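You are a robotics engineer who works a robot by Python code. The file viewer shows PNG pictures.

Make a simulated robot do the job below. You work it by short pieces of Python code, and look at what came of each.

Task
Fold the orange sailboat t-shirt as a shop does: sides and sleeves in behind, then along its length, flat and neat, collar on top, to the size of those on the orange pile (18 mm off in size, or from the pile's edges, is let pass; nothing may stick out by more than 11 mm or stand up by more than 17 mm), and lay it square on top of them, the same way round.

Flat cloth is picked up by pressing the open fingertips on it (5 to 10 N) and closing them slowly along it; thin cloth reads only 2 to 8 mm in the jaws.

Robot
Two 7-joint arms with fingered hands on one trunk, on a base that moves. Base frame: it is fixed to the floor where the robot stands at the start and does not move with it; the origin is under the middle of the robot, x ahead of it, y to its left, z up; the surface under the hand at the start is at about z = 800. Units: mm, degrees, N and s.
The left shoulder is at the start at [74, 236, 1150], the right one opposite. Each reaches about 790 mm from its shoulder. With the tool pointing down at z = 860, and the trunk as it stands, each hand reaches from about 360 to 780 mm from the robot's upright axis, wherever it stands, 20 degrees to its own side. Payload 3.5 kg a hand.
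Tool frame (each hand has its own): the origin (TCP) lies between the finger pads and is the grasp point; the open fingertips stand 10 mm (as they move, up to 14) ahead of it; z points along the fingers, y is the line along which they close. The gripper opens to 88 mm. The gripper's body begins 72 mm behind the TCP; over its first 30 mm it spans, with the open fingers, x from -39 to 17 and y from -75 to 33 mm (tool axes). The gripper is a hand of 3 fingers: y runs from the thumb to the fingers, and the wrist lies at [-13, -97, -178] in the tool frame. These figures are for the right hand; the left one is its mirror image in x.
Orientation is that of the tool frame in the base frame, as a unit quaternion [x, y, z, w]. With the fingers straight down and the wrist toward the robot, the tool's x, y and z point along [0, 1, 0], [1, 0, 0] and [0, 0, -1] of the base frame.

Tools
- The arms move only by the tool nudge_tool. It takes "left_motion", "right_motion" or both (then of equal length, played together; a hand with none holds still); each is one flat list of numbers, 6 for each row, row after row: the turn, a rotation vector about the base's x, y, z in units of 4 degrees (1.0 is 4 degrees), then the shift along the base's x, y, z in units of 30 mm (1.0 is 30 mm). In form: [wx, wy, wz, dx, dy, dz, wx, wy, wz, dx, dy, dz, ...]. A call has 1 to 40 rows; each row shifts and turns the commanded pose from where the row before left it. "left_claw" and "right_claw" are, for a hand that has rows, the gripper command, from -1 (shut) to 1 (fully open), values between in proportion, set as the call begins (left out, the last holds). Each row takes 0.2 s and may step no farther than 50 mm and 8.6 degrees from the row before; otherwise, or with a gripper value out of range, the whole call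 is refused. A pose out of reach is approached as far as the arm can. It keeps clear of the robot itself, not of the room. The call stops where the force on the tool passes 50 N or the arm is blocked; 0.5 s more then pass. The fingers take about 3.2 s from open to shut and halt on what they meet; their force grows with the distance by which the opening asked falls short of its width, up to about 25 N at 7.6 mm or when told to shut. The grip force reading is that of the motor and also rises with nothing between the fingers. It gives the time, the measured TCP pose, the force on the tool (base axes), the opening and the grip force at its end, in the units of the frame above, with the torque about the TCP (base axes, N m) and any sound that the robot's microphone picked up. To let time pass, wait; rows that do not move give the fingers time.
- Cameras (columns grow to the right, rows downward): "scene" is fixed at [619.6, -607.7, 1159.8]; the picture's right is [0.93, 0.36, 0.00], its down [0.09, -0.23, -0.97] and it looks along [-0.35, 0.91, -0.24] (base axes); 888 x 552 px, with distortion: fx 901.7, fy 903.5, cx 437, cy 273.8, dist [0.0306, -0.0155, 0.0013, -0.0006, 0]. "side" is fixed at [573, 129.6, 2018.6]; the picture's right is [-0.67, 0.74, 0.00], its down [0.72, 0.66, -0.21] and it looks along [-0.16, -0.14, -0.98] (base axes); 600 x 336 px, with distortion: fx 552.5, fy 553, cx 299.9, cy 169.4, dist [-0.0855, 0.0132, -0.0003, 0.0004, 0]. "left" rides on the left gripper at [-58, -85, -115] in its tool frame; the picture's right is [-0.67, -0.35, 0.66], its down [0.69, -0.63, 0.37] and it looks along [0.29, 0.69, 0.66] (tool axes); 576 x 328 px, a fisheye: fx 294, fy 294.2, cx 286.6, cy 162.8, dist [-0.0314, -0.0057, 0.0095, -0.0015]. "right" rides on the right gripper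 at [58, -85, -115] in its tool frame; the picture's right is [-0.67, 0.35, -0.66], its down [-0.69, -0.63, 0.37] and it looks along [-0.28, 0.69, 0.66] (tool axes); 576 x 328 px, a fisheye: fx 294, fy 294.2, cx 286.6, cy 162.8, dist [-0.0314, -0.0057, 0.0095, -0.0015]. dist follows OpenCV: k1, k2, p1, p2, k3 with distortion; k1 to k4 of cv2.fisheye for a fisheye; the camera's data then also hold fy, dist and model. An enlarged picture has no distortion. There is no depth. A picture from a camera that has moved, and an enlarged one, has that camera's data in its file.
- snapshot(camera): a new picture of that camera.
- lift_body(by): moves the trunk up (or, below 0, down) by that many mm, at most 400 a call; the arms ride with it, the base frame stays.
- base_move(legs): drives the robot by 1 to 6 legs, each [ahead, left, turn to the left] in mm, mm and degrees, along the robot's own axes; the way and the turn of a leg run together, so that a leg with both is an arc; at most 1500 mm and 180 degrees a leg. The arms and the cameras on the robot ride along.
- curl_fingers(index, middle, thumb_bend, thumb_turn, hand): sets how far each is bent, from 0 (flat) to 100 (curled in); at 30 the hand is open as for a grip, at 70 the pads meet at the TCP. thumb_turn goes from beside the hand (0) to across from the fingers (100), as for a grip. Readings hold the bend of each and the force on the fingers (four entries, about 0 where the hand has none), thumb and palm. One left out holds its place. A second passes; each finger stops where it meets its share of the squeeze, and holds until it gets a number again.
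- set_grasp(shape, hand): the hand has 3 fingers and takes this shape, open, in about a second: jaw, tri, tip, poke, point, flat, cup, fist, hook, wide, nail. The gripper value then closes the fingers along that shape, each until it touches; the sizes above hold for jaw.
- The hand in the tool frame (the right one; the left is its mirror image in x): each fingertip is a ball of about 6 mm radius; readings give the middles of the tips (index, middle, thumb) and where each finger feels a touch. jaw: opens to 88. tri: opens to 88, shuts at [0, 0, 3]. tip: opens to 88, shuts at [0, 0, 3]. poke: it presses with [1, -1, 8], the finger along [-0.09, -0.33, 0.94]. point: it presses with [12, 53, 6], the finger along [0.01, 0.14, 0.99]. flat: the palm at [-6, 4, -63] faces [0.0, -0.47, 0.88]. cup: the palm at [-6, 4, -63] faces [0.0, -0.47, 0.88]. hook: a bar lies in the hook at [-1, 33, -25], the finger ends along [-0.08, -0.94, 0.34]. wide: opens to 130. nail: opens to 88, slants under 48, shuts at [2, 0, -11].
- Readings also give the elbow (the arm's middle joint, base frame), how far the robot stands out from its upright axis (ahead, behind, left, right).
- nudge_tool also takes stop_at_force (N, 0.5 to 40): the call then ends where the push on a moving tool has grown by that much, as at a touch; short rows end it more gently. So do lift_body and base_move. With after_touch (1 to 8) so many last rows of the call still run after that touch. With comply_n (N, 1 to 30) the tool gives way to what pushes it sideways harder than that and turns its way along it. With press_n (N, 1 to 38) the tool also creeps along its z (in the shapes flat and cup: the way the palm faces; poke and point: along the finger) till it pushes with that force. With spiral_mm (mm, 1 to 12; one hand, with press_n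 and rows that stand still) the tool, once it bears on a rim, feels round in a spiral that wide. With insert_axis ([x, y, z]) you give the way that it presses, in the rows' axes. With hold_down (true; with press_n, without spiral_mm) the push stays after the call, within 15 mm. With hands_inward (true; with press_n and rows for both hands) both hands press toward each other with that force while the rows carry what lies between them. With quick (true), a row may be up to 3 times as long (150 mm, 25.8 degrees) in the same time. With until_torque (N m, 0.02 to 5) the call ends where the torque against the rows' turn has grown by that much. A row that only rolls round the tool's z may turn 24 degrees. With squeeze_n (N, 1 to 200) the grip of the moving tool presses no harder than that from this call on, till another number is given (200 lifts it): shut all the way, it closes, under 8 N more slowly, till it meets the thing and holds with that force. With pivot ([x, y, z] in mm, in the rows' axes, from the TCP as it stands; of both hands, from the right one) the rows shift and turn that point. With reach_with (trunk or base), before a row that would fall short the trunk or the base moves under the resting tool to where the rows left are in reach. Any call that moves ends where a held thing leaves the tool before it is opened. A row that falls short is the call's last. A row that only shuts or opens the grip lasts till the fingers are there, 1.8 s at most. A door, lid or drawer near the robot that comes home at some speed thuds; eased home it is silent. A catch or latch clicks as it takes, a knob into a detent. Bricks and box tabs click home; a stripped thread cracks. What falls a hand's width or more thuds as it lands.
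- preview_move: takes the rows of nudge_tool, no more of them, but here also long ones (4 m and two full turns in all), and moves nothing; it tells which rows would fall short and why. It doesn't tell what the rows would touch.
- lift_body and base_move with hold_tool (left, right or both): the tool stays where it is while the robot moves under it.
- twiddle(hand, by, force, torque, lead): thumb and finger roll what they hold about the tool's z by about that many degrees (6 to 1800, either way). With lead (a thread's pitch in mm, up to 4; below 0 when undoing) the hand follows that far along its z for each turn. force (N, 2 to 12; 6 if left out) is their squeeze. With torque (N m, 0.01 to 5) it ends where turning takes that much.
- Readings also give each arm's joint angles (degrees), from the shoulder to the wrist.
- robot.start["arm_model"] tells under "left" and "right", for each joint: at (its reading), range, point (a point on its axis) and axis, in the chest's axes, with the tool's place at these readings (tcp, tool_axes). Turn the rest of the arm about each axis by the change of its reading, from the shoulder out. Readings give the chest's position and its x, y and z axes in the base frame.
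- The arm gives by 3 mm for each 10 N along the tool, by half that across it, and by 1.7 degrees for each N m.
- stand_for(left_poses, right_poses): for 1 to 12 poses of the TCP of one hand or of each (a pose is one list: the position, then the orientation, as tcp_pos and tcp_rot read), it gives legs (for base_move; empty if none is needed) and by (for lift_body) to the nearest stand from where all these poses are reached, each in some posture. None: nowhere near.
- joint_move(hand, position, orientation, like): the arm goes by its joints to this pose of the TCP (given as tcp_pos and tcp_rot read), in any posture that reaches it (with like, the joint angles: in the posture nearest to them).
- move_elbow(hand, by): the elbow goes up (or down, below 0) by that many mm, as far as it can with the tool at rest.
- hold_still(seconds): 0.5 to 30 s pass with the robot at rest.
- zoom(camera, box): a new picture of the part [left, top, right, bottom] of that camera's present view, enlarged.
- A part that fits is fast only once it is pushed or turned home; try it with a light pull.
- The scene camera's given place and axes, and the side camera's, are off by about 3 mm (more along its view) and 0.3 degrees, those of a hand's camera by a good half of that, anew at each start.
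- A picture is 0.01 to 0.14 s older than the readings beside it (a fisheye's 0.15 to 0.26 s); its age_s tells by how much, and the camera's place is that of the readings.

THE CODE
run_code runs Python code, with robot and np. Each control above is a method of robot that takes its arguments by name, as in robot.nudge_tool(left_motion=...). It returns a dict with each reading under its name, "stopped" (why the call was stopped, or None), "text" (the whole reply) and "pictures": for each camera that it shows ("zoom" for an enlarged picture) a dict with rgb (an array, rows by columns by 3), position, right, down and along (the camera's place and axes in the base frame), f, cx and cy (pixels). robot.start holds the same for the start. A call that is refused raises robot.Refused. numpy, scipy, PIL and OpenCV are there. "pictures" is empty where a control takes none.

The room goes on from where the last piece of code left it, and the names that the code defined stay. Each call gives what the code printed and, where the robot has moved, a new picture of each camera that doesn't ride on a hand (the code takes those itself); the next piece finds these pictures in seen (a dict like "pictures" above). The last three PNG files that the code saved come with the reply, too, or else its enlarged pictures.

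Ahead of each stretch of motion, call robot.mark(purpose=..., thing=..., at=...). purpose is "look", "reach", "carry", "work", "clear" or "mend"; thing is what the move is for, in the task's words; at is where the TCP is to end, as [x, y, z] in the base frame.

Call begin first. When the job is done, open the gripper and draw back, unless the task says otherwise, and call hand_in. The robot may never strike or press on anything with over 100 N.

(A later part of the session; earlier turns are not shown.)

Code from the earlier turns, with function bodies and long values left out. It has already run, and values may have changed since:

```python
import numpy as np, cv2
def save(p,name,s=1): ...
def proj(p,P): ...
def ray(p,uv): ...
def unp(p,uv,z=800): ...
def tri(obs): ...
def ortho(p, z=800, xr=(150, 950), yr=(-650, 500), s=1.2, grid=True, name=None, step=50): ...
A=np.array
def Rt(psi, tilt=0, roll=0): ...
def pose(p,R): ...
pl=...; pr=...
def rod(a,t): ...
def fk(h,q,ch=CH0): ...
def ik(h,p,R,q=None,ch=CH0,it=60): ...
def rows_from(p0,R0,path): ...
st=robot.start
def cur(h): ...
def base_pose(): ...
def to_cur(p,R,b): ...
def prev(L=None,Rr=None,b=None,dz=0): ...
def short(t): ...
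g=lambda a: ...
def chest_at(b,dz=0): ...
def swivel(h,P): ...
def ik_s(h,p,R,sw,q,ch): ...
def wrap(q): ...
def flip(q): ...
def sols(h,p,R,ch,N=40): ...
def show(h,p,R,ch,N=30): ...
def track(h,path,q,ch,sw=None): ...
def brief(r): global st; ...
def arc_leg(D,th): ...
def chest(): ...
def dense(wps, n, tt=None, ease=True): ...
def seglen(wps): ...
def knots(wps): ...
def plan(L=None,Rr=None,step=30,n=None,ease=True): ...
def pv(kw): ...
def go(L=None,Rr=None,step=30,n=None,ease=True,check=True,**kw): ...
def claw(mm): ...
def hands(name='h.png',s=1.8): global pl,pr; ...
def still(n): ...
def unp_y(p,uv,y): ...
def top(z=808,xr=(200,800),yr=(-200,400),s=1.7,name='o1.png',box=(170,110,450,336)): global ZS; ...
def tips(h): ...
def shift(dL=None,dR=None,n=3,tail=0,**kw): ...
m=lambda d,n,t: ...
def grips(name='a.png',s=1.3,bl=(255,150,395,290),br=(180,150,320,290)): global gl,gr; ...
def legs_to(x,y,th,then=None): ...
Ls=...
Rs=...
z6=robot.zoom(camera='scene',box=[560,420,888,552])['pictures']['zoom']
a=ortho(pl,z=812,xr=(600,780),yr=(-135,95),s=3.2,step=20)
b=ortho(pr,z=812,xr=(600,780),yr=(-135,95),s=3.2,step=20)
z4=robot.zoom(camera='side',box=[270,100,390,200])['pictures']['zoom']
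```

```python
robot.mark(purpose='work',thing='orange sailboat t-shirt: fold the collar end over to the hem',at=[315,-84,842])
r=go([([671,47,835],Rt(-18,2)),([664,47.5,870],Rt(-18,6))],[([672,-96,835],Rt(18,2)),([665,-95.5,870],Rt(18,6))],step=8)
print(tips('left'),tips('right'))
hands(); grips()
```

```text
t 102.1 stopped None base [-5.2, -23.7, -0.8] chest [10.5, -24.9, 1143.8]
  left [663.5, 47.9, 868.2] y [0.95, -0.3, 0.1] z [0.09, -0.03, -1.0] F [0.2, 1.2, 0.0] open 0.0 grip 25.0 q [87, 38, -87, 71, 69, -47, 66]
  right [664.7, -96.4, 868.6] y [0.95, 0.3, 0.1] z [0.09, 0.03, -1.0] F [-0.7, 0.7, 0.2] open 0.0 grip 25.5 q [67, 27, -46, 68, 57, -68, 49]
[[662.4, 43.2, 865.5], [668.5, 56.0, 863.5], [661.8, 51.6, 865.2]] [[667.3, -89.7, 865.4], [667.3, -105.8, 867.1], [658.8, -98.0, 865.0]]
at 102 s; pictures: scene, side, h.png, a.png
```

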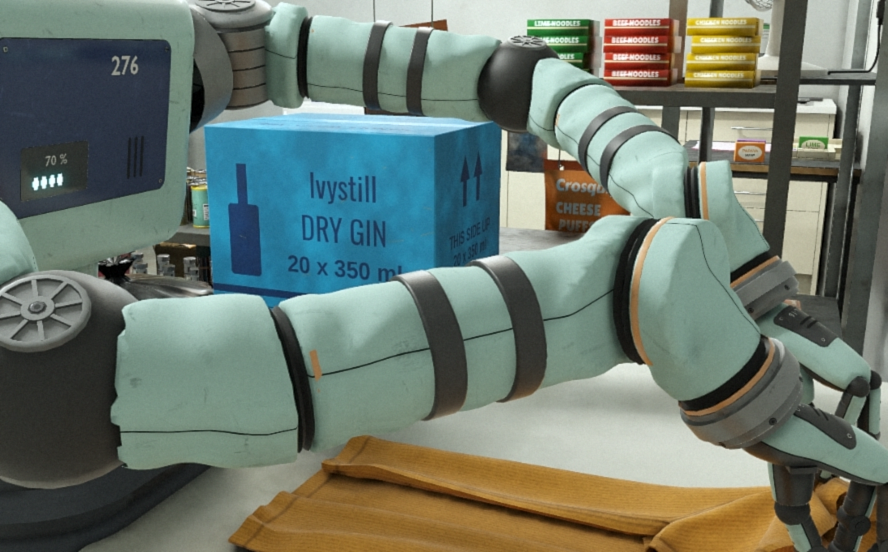

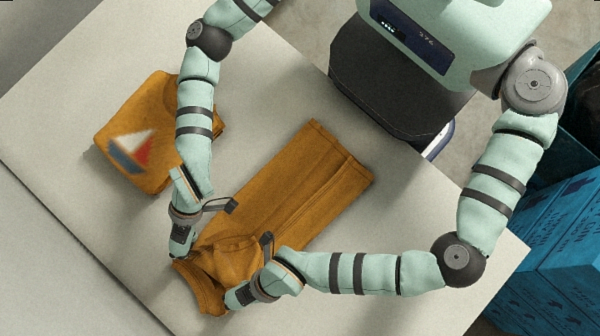

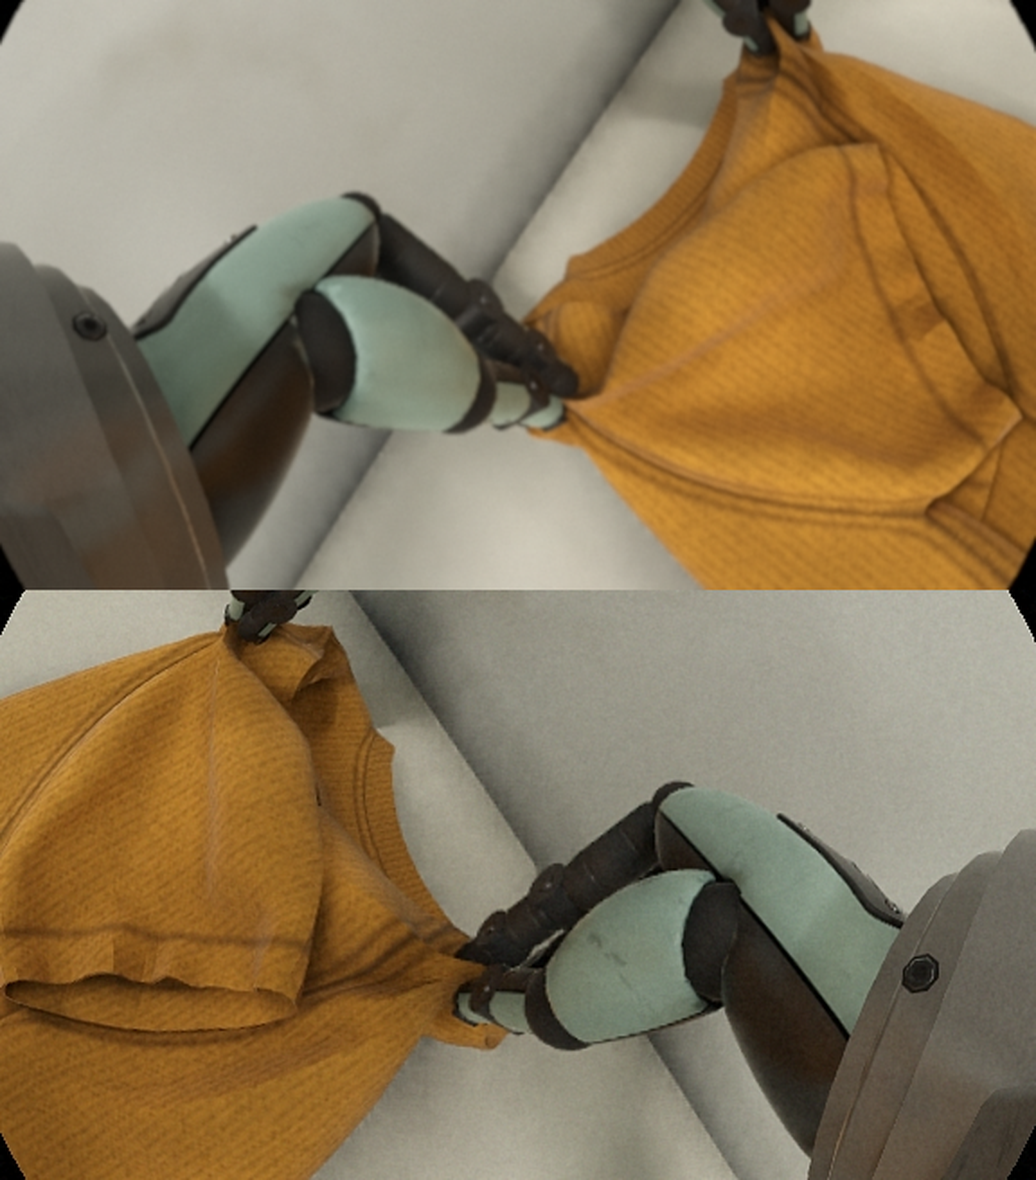

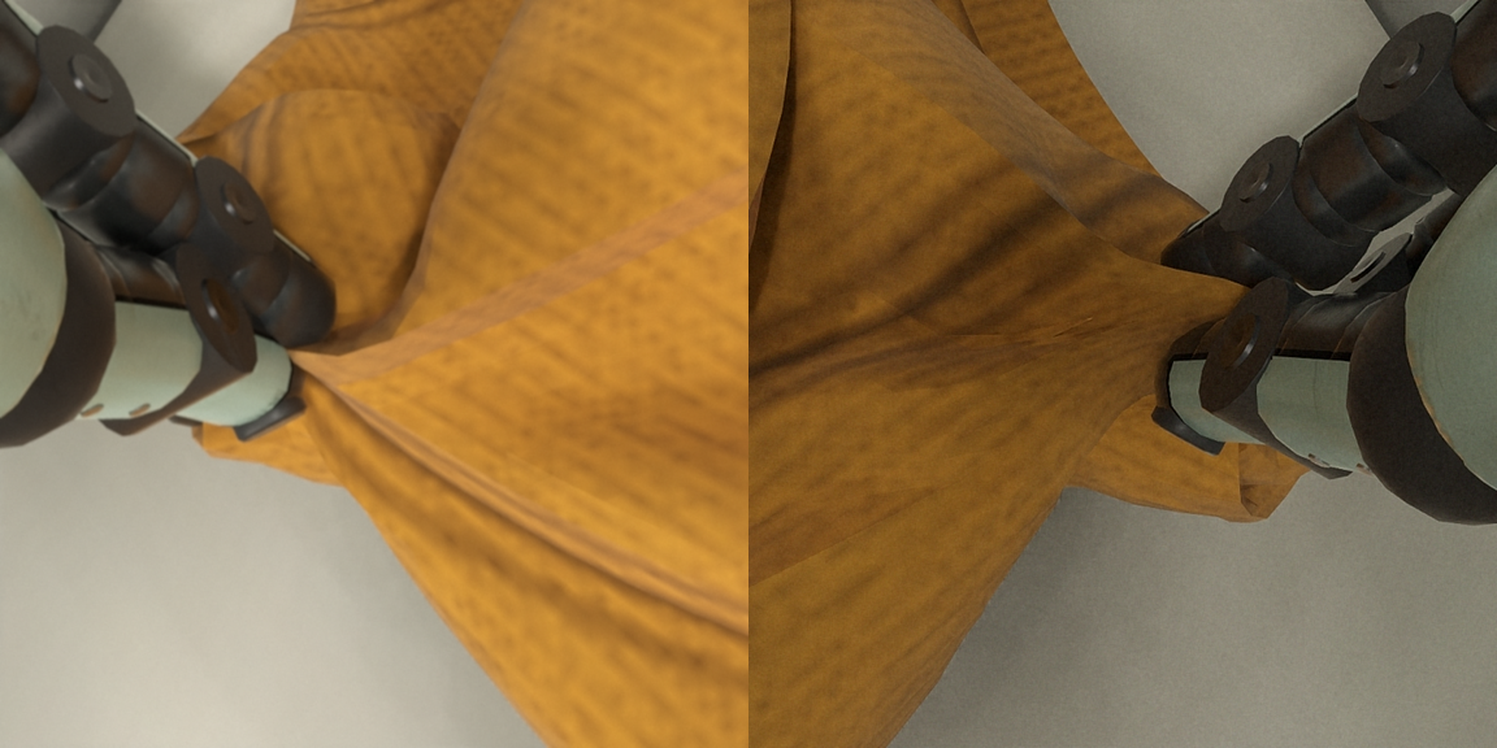

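```python
print('left collar tip',tri([(pl,A([570,258])/1.8),(pr,A([395,745-590])/1.8)]))
z3=robot.zoom(camera='side',box=[150,215,300,330])['pictures']['zoom']; save(z3,'b.png',2.2)
z6=robot.zoom(camera='scene',box=[620,400,888,552])['pictures']['zoom']; save(z6,'c.png',1.4)
z7=robot.zoom(camera='right',box=[90,0,250,160])['pictures']['zoom']; z8=robot.zoom(camera='left',box=[350,0,510,160])['pictures']['zoom']
save(np.hstack([z7['rgb'],z8['rgb']]),'a.png',1.3)
```

```text
left collar tip (array([742.5,   4.6, 823.9]), [np.float64(0.10910488653499906), np.float64(0.10910488653489123)])
at 102 s; pictures: b.png, c.png, a.png
```

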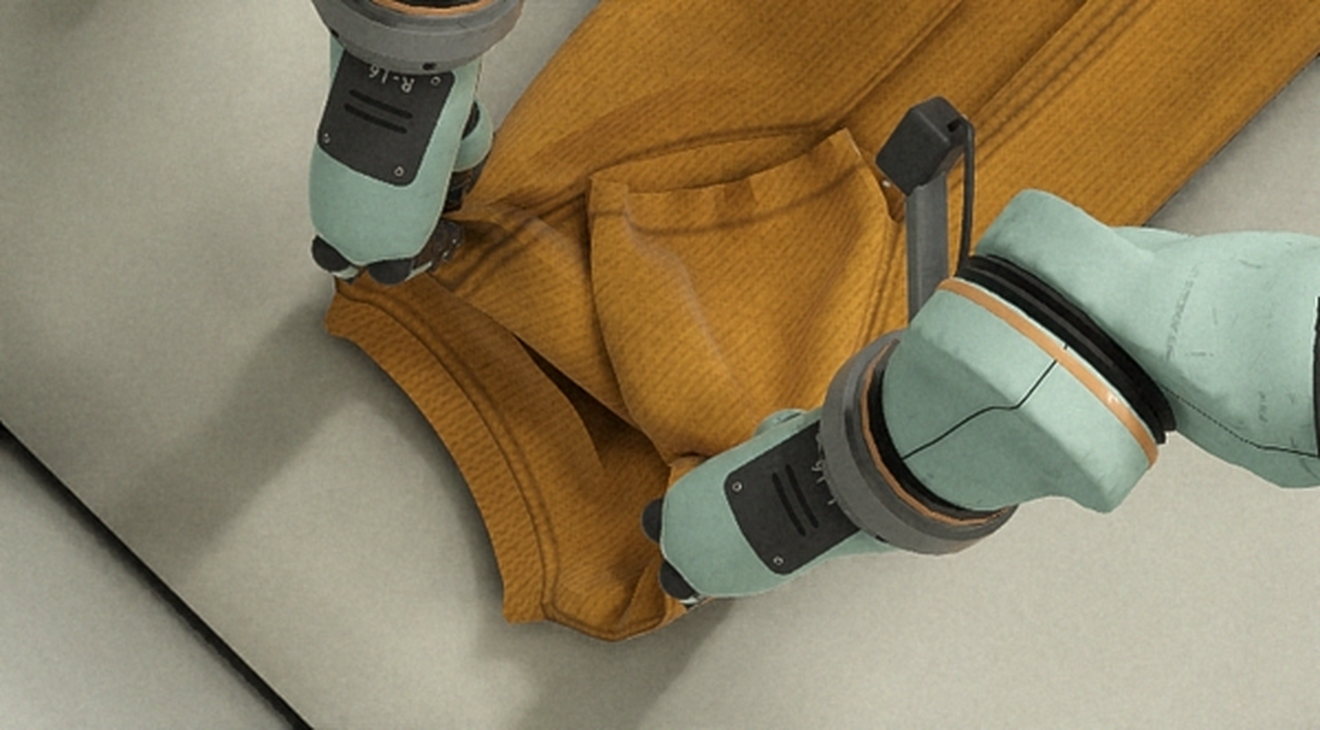

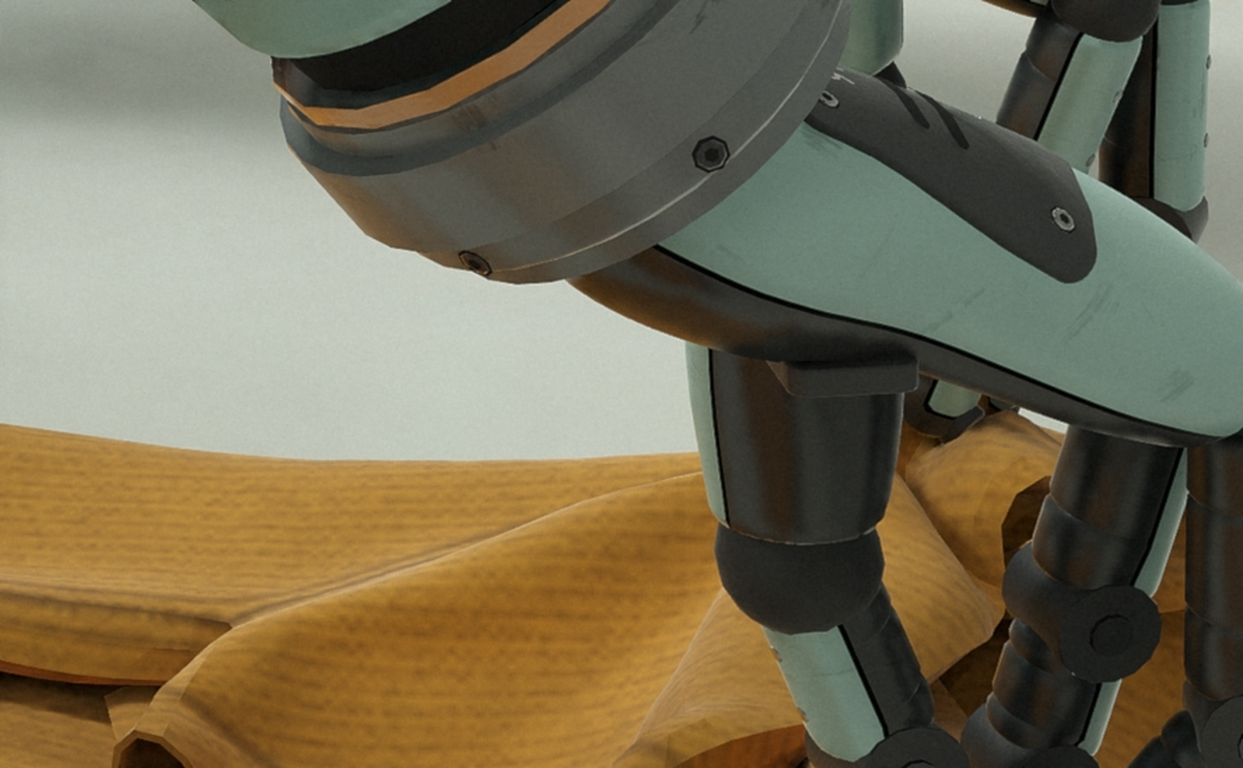

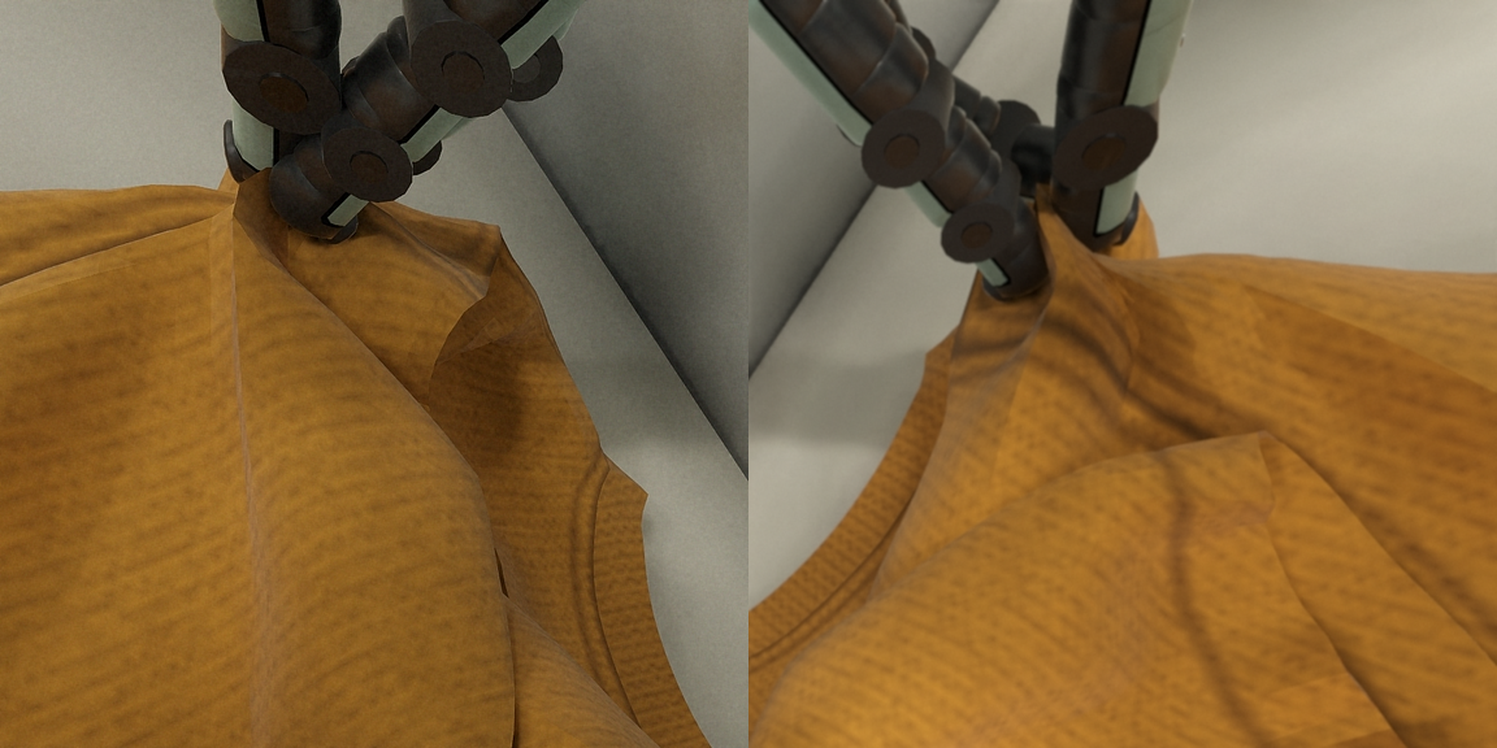

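```python
robot.mark(purpose='mend',thing='orange sailboat t-shirt: set the shoulders down to grip at the collar',at=[627,-96,819])
r=go([([671,47.5,838],Rt(-18,2)),([670,47.5,820],Rt(-18)),([650,48,818],Rt(-18)),([627,48.5,818],Rt(-18))],
     [([672,-96,838],Rt(18,2)),([671,-96,820],Rt(18)),([651,-95.5,818],Rt(18)),([628,-95,818],Rt(18))],step=7)
hands(); top(s=1.7,xr=(160,780))
```

```text
t 105.2 stopped None base [-5.2, -23.7, -0.8] chest [10.5, -24.9, 1143.0]
  left [627.3, 48.4, 818.5] y [0.95, -0.31, 0.01] z [0.01, -0.01, -1.0] F [1.1, 1.3, 0.0] open 0.0 grip 24.6 q [84, 38, -90, 74, 68, -48, 69]
  right [628.3, -95.1, 818.1] y [0.95, 0.31, 0.0] z [0.01, -0.01, -1.0] F [0.6, 0.4, 1.9] open 0.0 grip 24.8 q [62, 26, -48, 71, 56, -72, 52]
at 105 s; pictures: scene, side, h.png, o1.png
```

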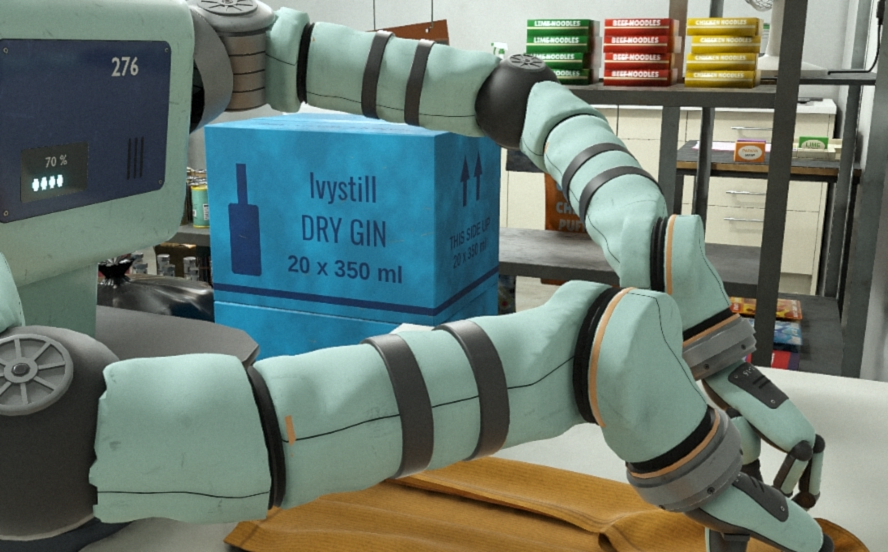

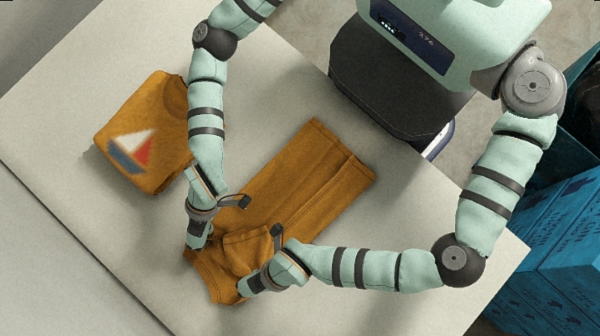

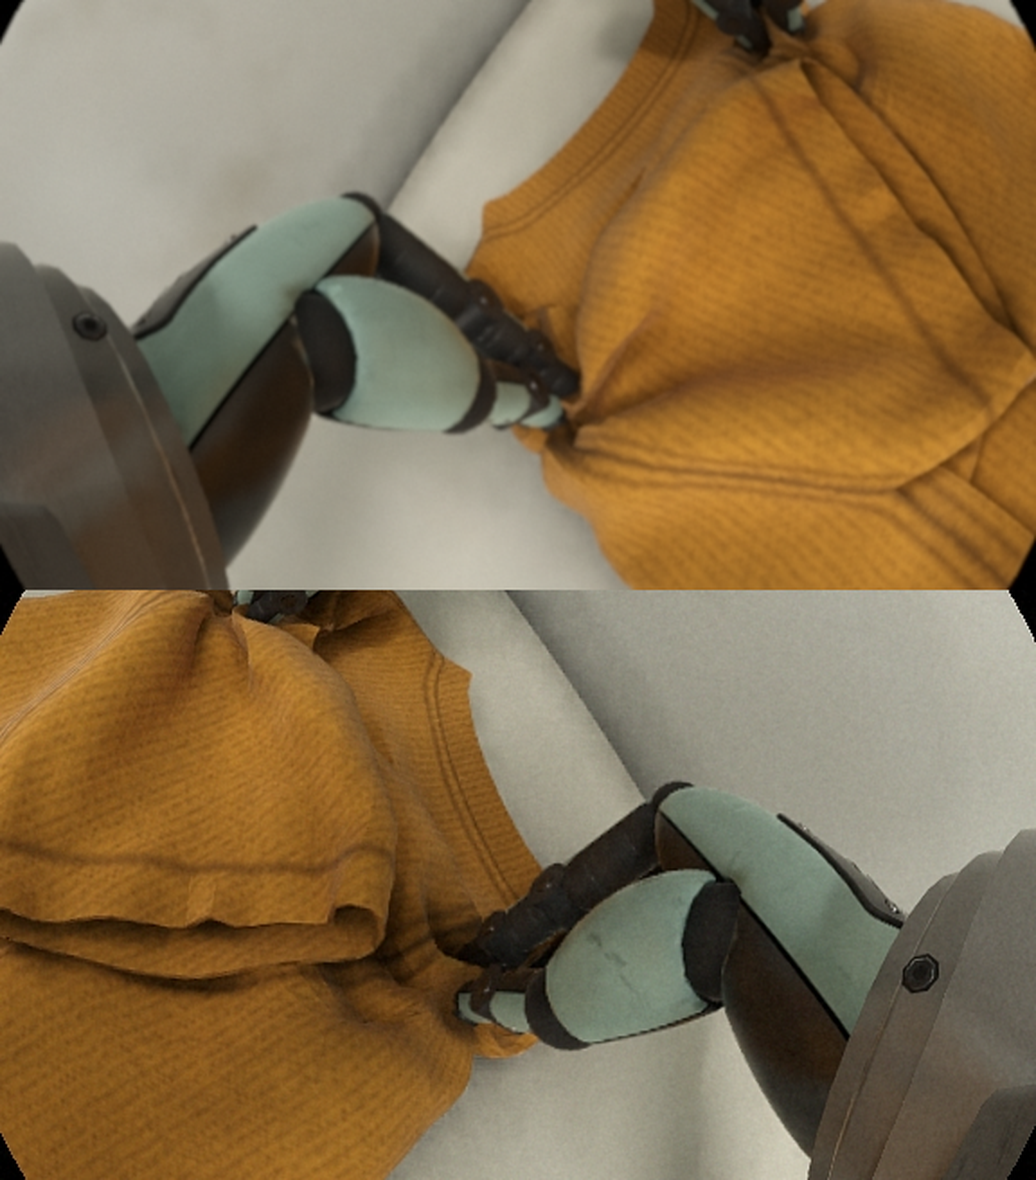

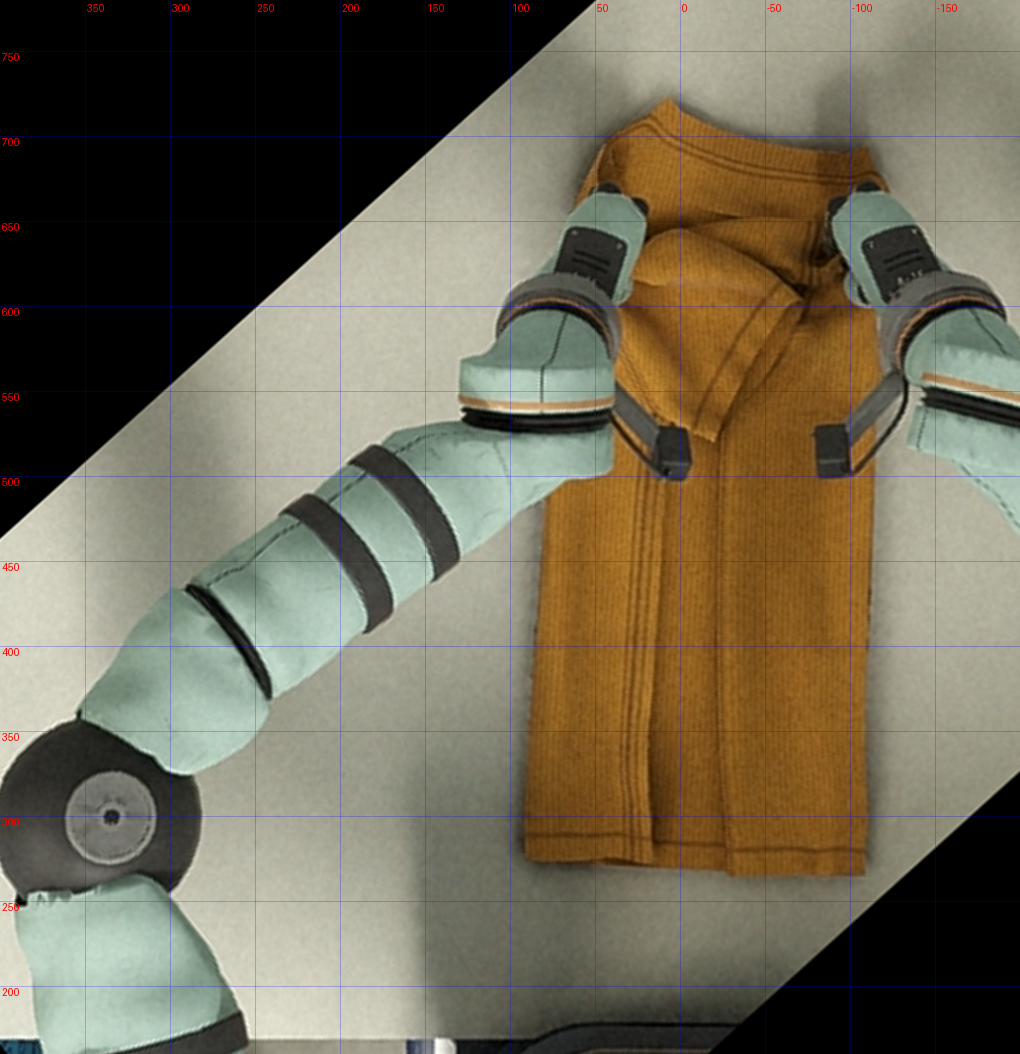

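```python
r=go([([655,47,822],Rt(-18)),([682,46,820],Rt(-18))],[([656,-96,822],Rt(18)),([683,-97,820],Rt(18))],step=8)
r=go([([690,43,823],Rt(-18))],[([691,-94,823],Rt(18))],n=6,check=False,left_claw=claw(34),right_claw=claw(34))
r=go([([688,44,850],Rt(-18)),([660,55,890],Rt(-20))],[([689,-95,850],Rt(18)),([660,-105,890],Rt(20))],step=14)
hands(); top(s=1.7,xr=(200,800))
z3=robot.zoom(camera='side',box=[150,215,300,330])['pictures']['zoom']; save(z3,'b.png',2.2)
```

```text
t 107.1 stopped None base [-5.2, -23.7, -0.8] chest [10.8, -24.9, 1143.0]
  left [681.9, 45.8, 819.6] y [0.95, -0.31, -0.0] z [-0.0, 0.0, -1.0] F [-3.2, 1.1, 0.6] open 0.0 grip 24.8 q [85, 28, -87, 51, 82, -45, 48]
  right [683.6, -96.5, 819.1] y [0.95, 0.31, -0.0] z [-0.0, 0.0, -1.0] F [-0.8, 0.8, 1.1] open 0.0 grip 24.6 q [71, 19, -46, 47, 60, -61, 35]
t 109.1 stopped None base [-5.2, -23.7, -0.8] chest [11.1, -24.9, 1143.0]
  left [690.2, 43.3, 823.1] y [0.95, -0.31, -0.0] z [0.0, 0.0, -1.0] F [-3.2, 1.6, 0.1] open 34.8 grip 0.1 q [85, 26, -86, 47, 84, -45, 44]
  right [691.1, -94.6, 823.1] y [0.95, 0.31, -0.0] z [-0.0, 0.0, -1.0] F [0.0, 0.1, 0.1] open 35.2 grip 0.1 q [73, 17, -46, 43, 61, -60, 34]
t 111.3 stopped None base [-5.2, -23.7, -0.8] chest [10.8, -25.0, 1143.4]
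  left [659.5, 55.1, 890.3] y [0.94, -0.34, -0.0] z [-0.0, 0.0, -1.0] F [0.6, 2.7, 0.8] open 34.8 grip 0.0 q [91, 39, -87, 69, 84, -51, 54]
  right [659.1, -105.6, 890.7] y [0.94, 0.34, 0.01] z [0.01, -0.0, -1.0] F [-0.5, 1.1, -0.6] open 35.2 grip 0.1 q [70, 28, -45, 67, 66, -76, 46]
at 111 s; pictures: scene, side, h.png, o1.png, b.png
```

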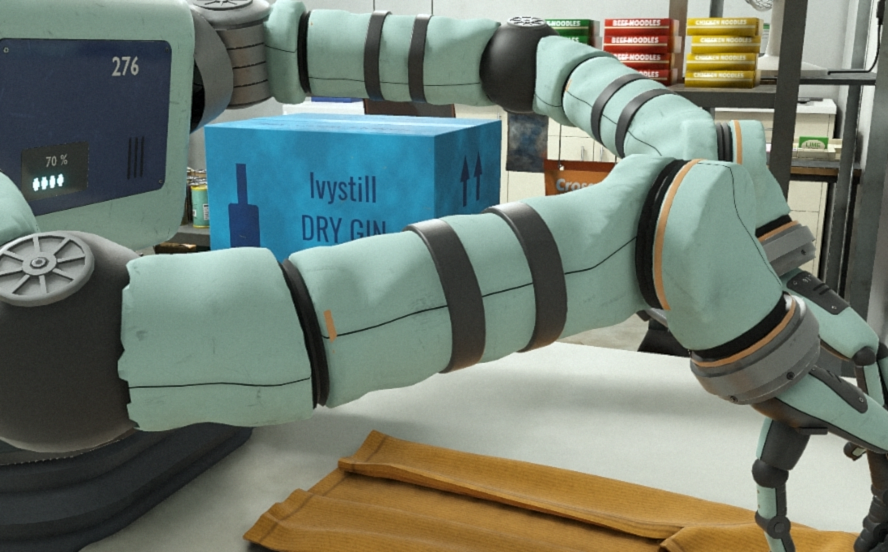

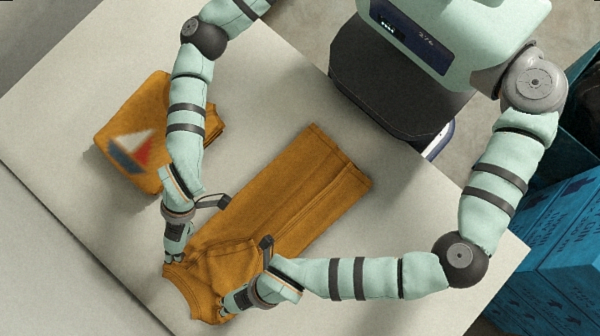

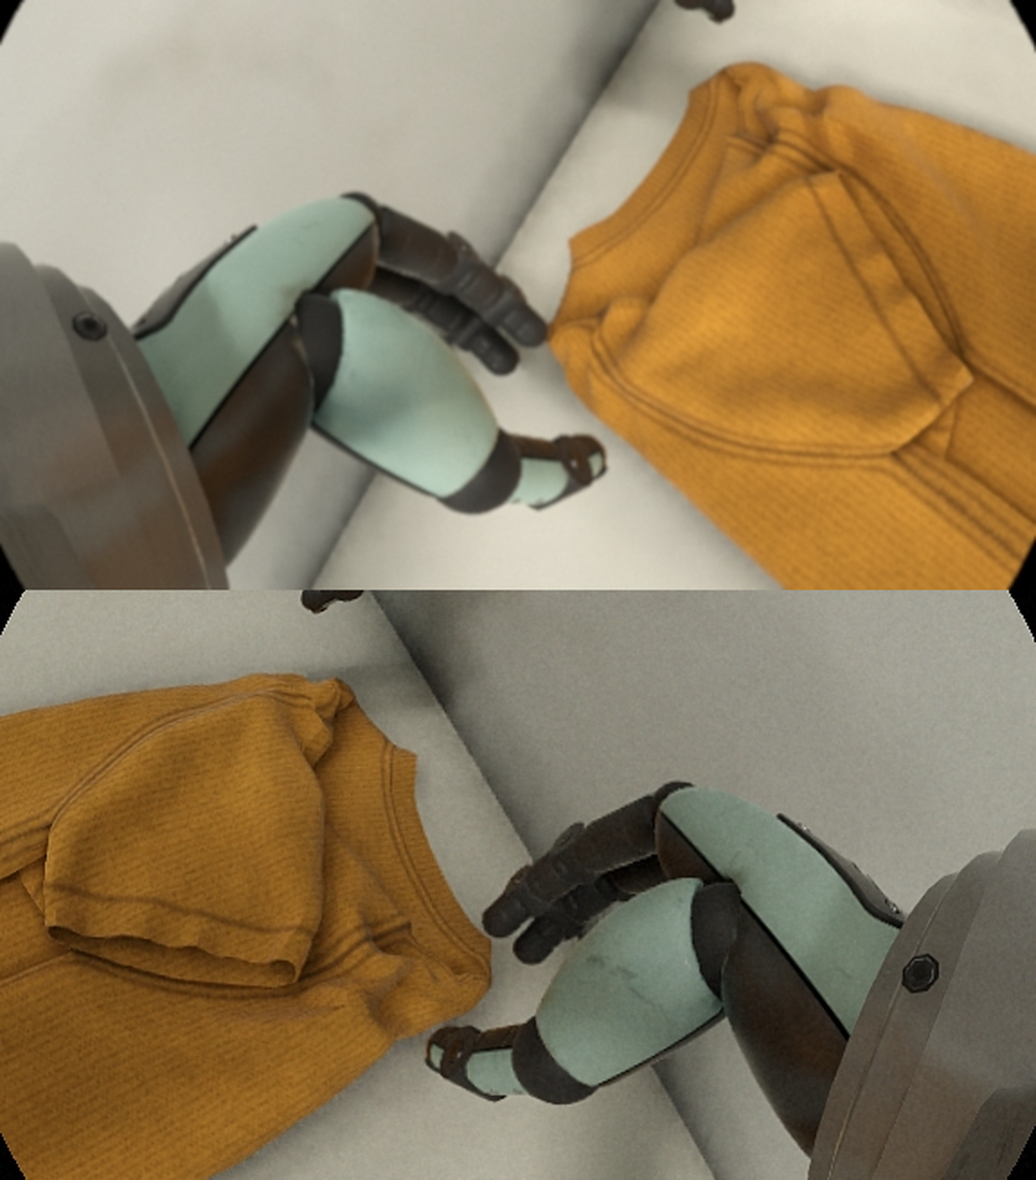

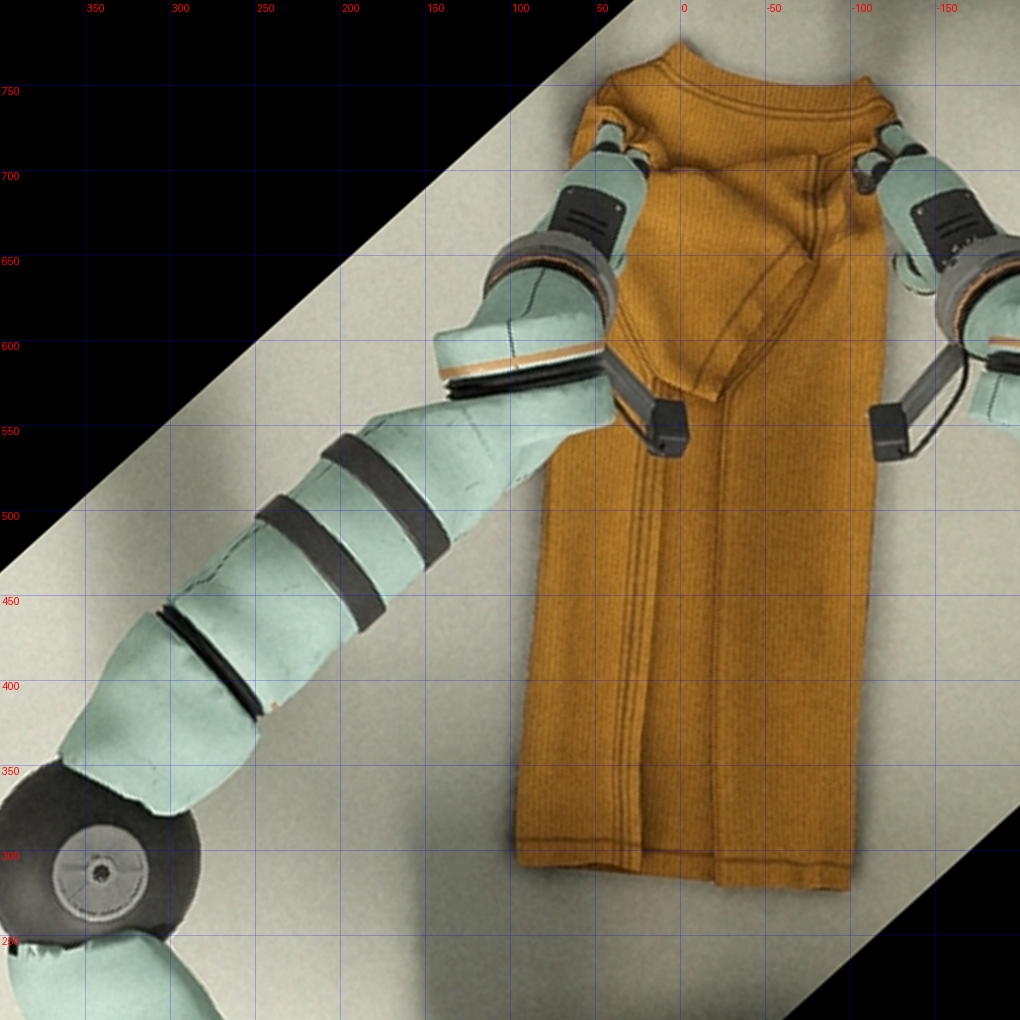

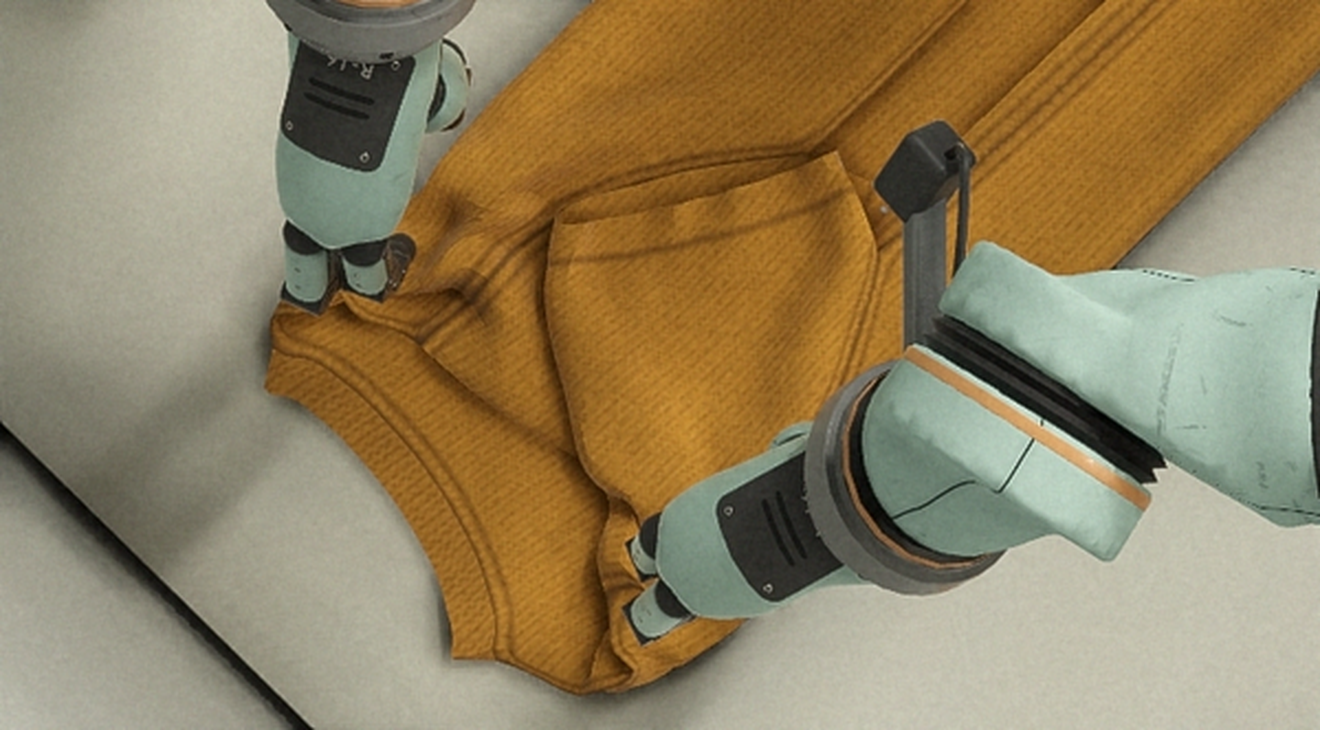

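```python
robot.mark(purpose='work',thing='orange sailboat t-shirt: pull the strip nearer',at=[370,-12,811])
Lh=[([640,90,905],Rt(-25)),([610,130,915],Rt(-30)),([600,140,915],Rt(-30))]
Rh=[([560,-60,885],Rt(10)),([455,-8,850],Rt(-3)),([440,-2,822],Rt(-3.5))]
print(short(prev(None,Rh+[([440,-2,810],Rt(-3.5)),([370,-12,810],Rt(0.5))])))
r=go(Lh,Rh,step=20,right_claw=claw(80))
print(tips('right')); hands()
```

```text
every row is in reach
t 115.3 stopped None base [-5.2, -23.7, -0.8] chest [10.0, -24.1, 1143.4]
  left [600.6, 139.1, 914.8] y [0.87, -0.5, -0.0] z [-0.0, -0.0, -1.0] F [0.3, 0.3, 0.9] open 34.8 grip 0.0 q [87, 60, -84, 91, 89, -49, 40]
  right [440.3, -0.9, 821.7] y [1.0, -0.06, -0.0] z [-0.0, 0.0, -1.0] F [-1.1, 1.3, 0.1] open 78.8 grip 0.0 q [54, 16, -60, 105, 55, -125, 122]
[[486.2, 1.5, 818.4], [485.7, -12.6, 818.0], [393.7, 1.5, 819.3]]
at 115 s; pictures: scene, side, h.png
```

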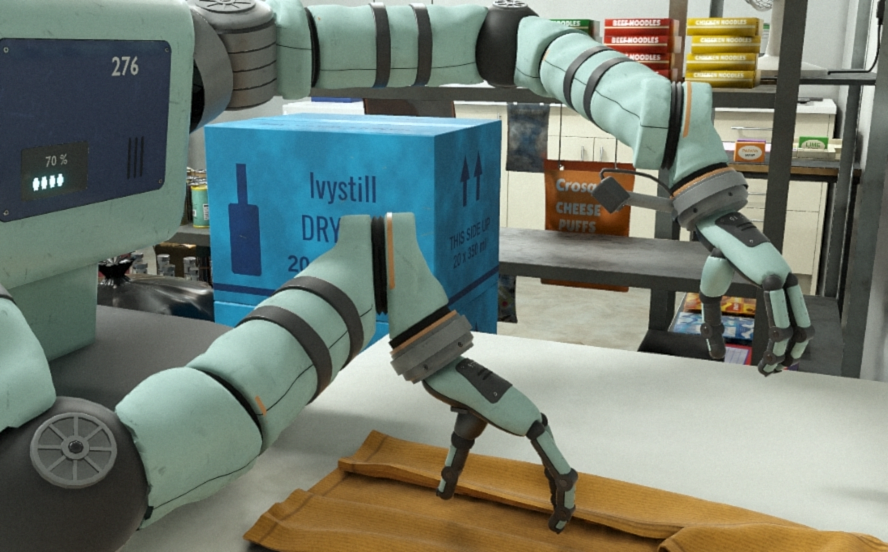

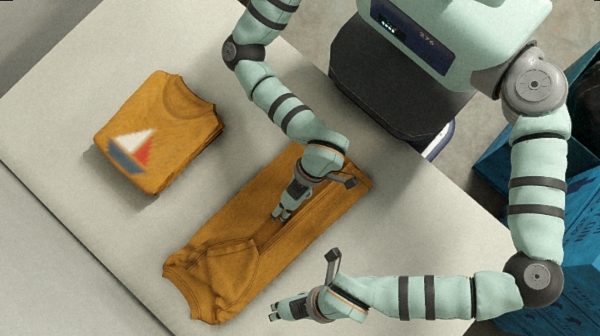

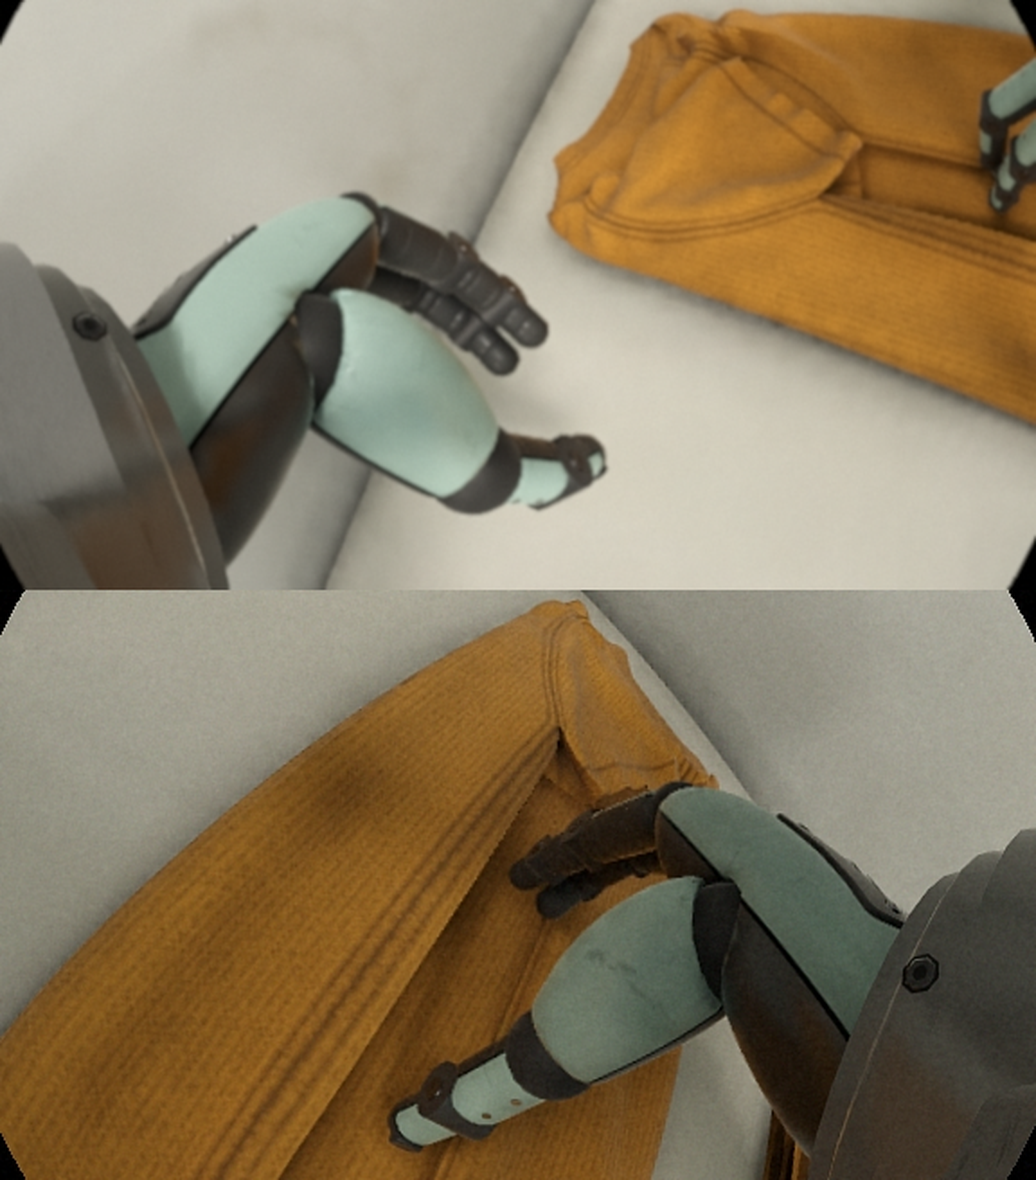

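```python
print(st['right_elbow'])
r=go(None,[([440,-2,810],Rt(-3.5))],n=3,check=False)
print(tips('right'))
r=go(None,[([405,-7,809.5],Rt(-1.5)),([370,-12,809.5],Rt(0.5))],step=8)
print(tips('right'),st['right_elbow'])
top(s=1.7,xr=(160,760))
z3=robot.zoom(camera='side',box=[165,205,305,320])['pictures']['zoom']; save(z3,'b.png',2.2)
```

```text
[285.0, -284.0, 943.0]
t 116.1 stopped None base [-5.2, -23.7, -0.8] chest [9.8, -24.0, 1143.4]
  left [600.4, 139.3, 915.0] y [0.87, -0.5, -0.0] z [-0.0, -0.0, -1.0] F [0.1, 0.4, 1.1] open 34.8 grip 0.2 q [87, 60, -84, 91, 89, -49, 40]
  right [440.4, -2.0, 811.3] y [1.0, -0.06, 0.0] z [0.0, 0.0, -1.0] F [-1.0, 1.9, 1.3] open 78.8 grip 0.1 q [54, 16, -61, 104, 53, -123, 121]
[[486.3, 0.4, 808.1], [485.8, -13.7, 807.7], [393.8, 0.4, 808.8]]
t 118.3 stopped None base [-5.2, -23.7, -0.8] chest [9.4, -24.0, 1143.0]
  left [600.3, 139.2, 914.9] y [0.87, -0.5, -0.0] z [-0.0, -0.0, -1.0] F [0.2, -0.1, 1.4] open 34.8 grip 0.0 q [88, 60, -85, 91, 90, -48, 40]
  right [371.1, -11.9, 810.7] y [1.0, 0.01, 0.0] z [0.0, 0.0, -1.0] F [2.4, 0.8, 6.1] open 79.2 grip 0.1 q [46, 18, -64, 118, 54, -133, 127]
[[416.8, -6.4, 807.6], [417.2, -20.5, 807.2], [324.4, -12.1, 808.9]] [251.0, -303.0, 912.0]
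at 118 s; pictures: scene, side, o1.png, b.png
```

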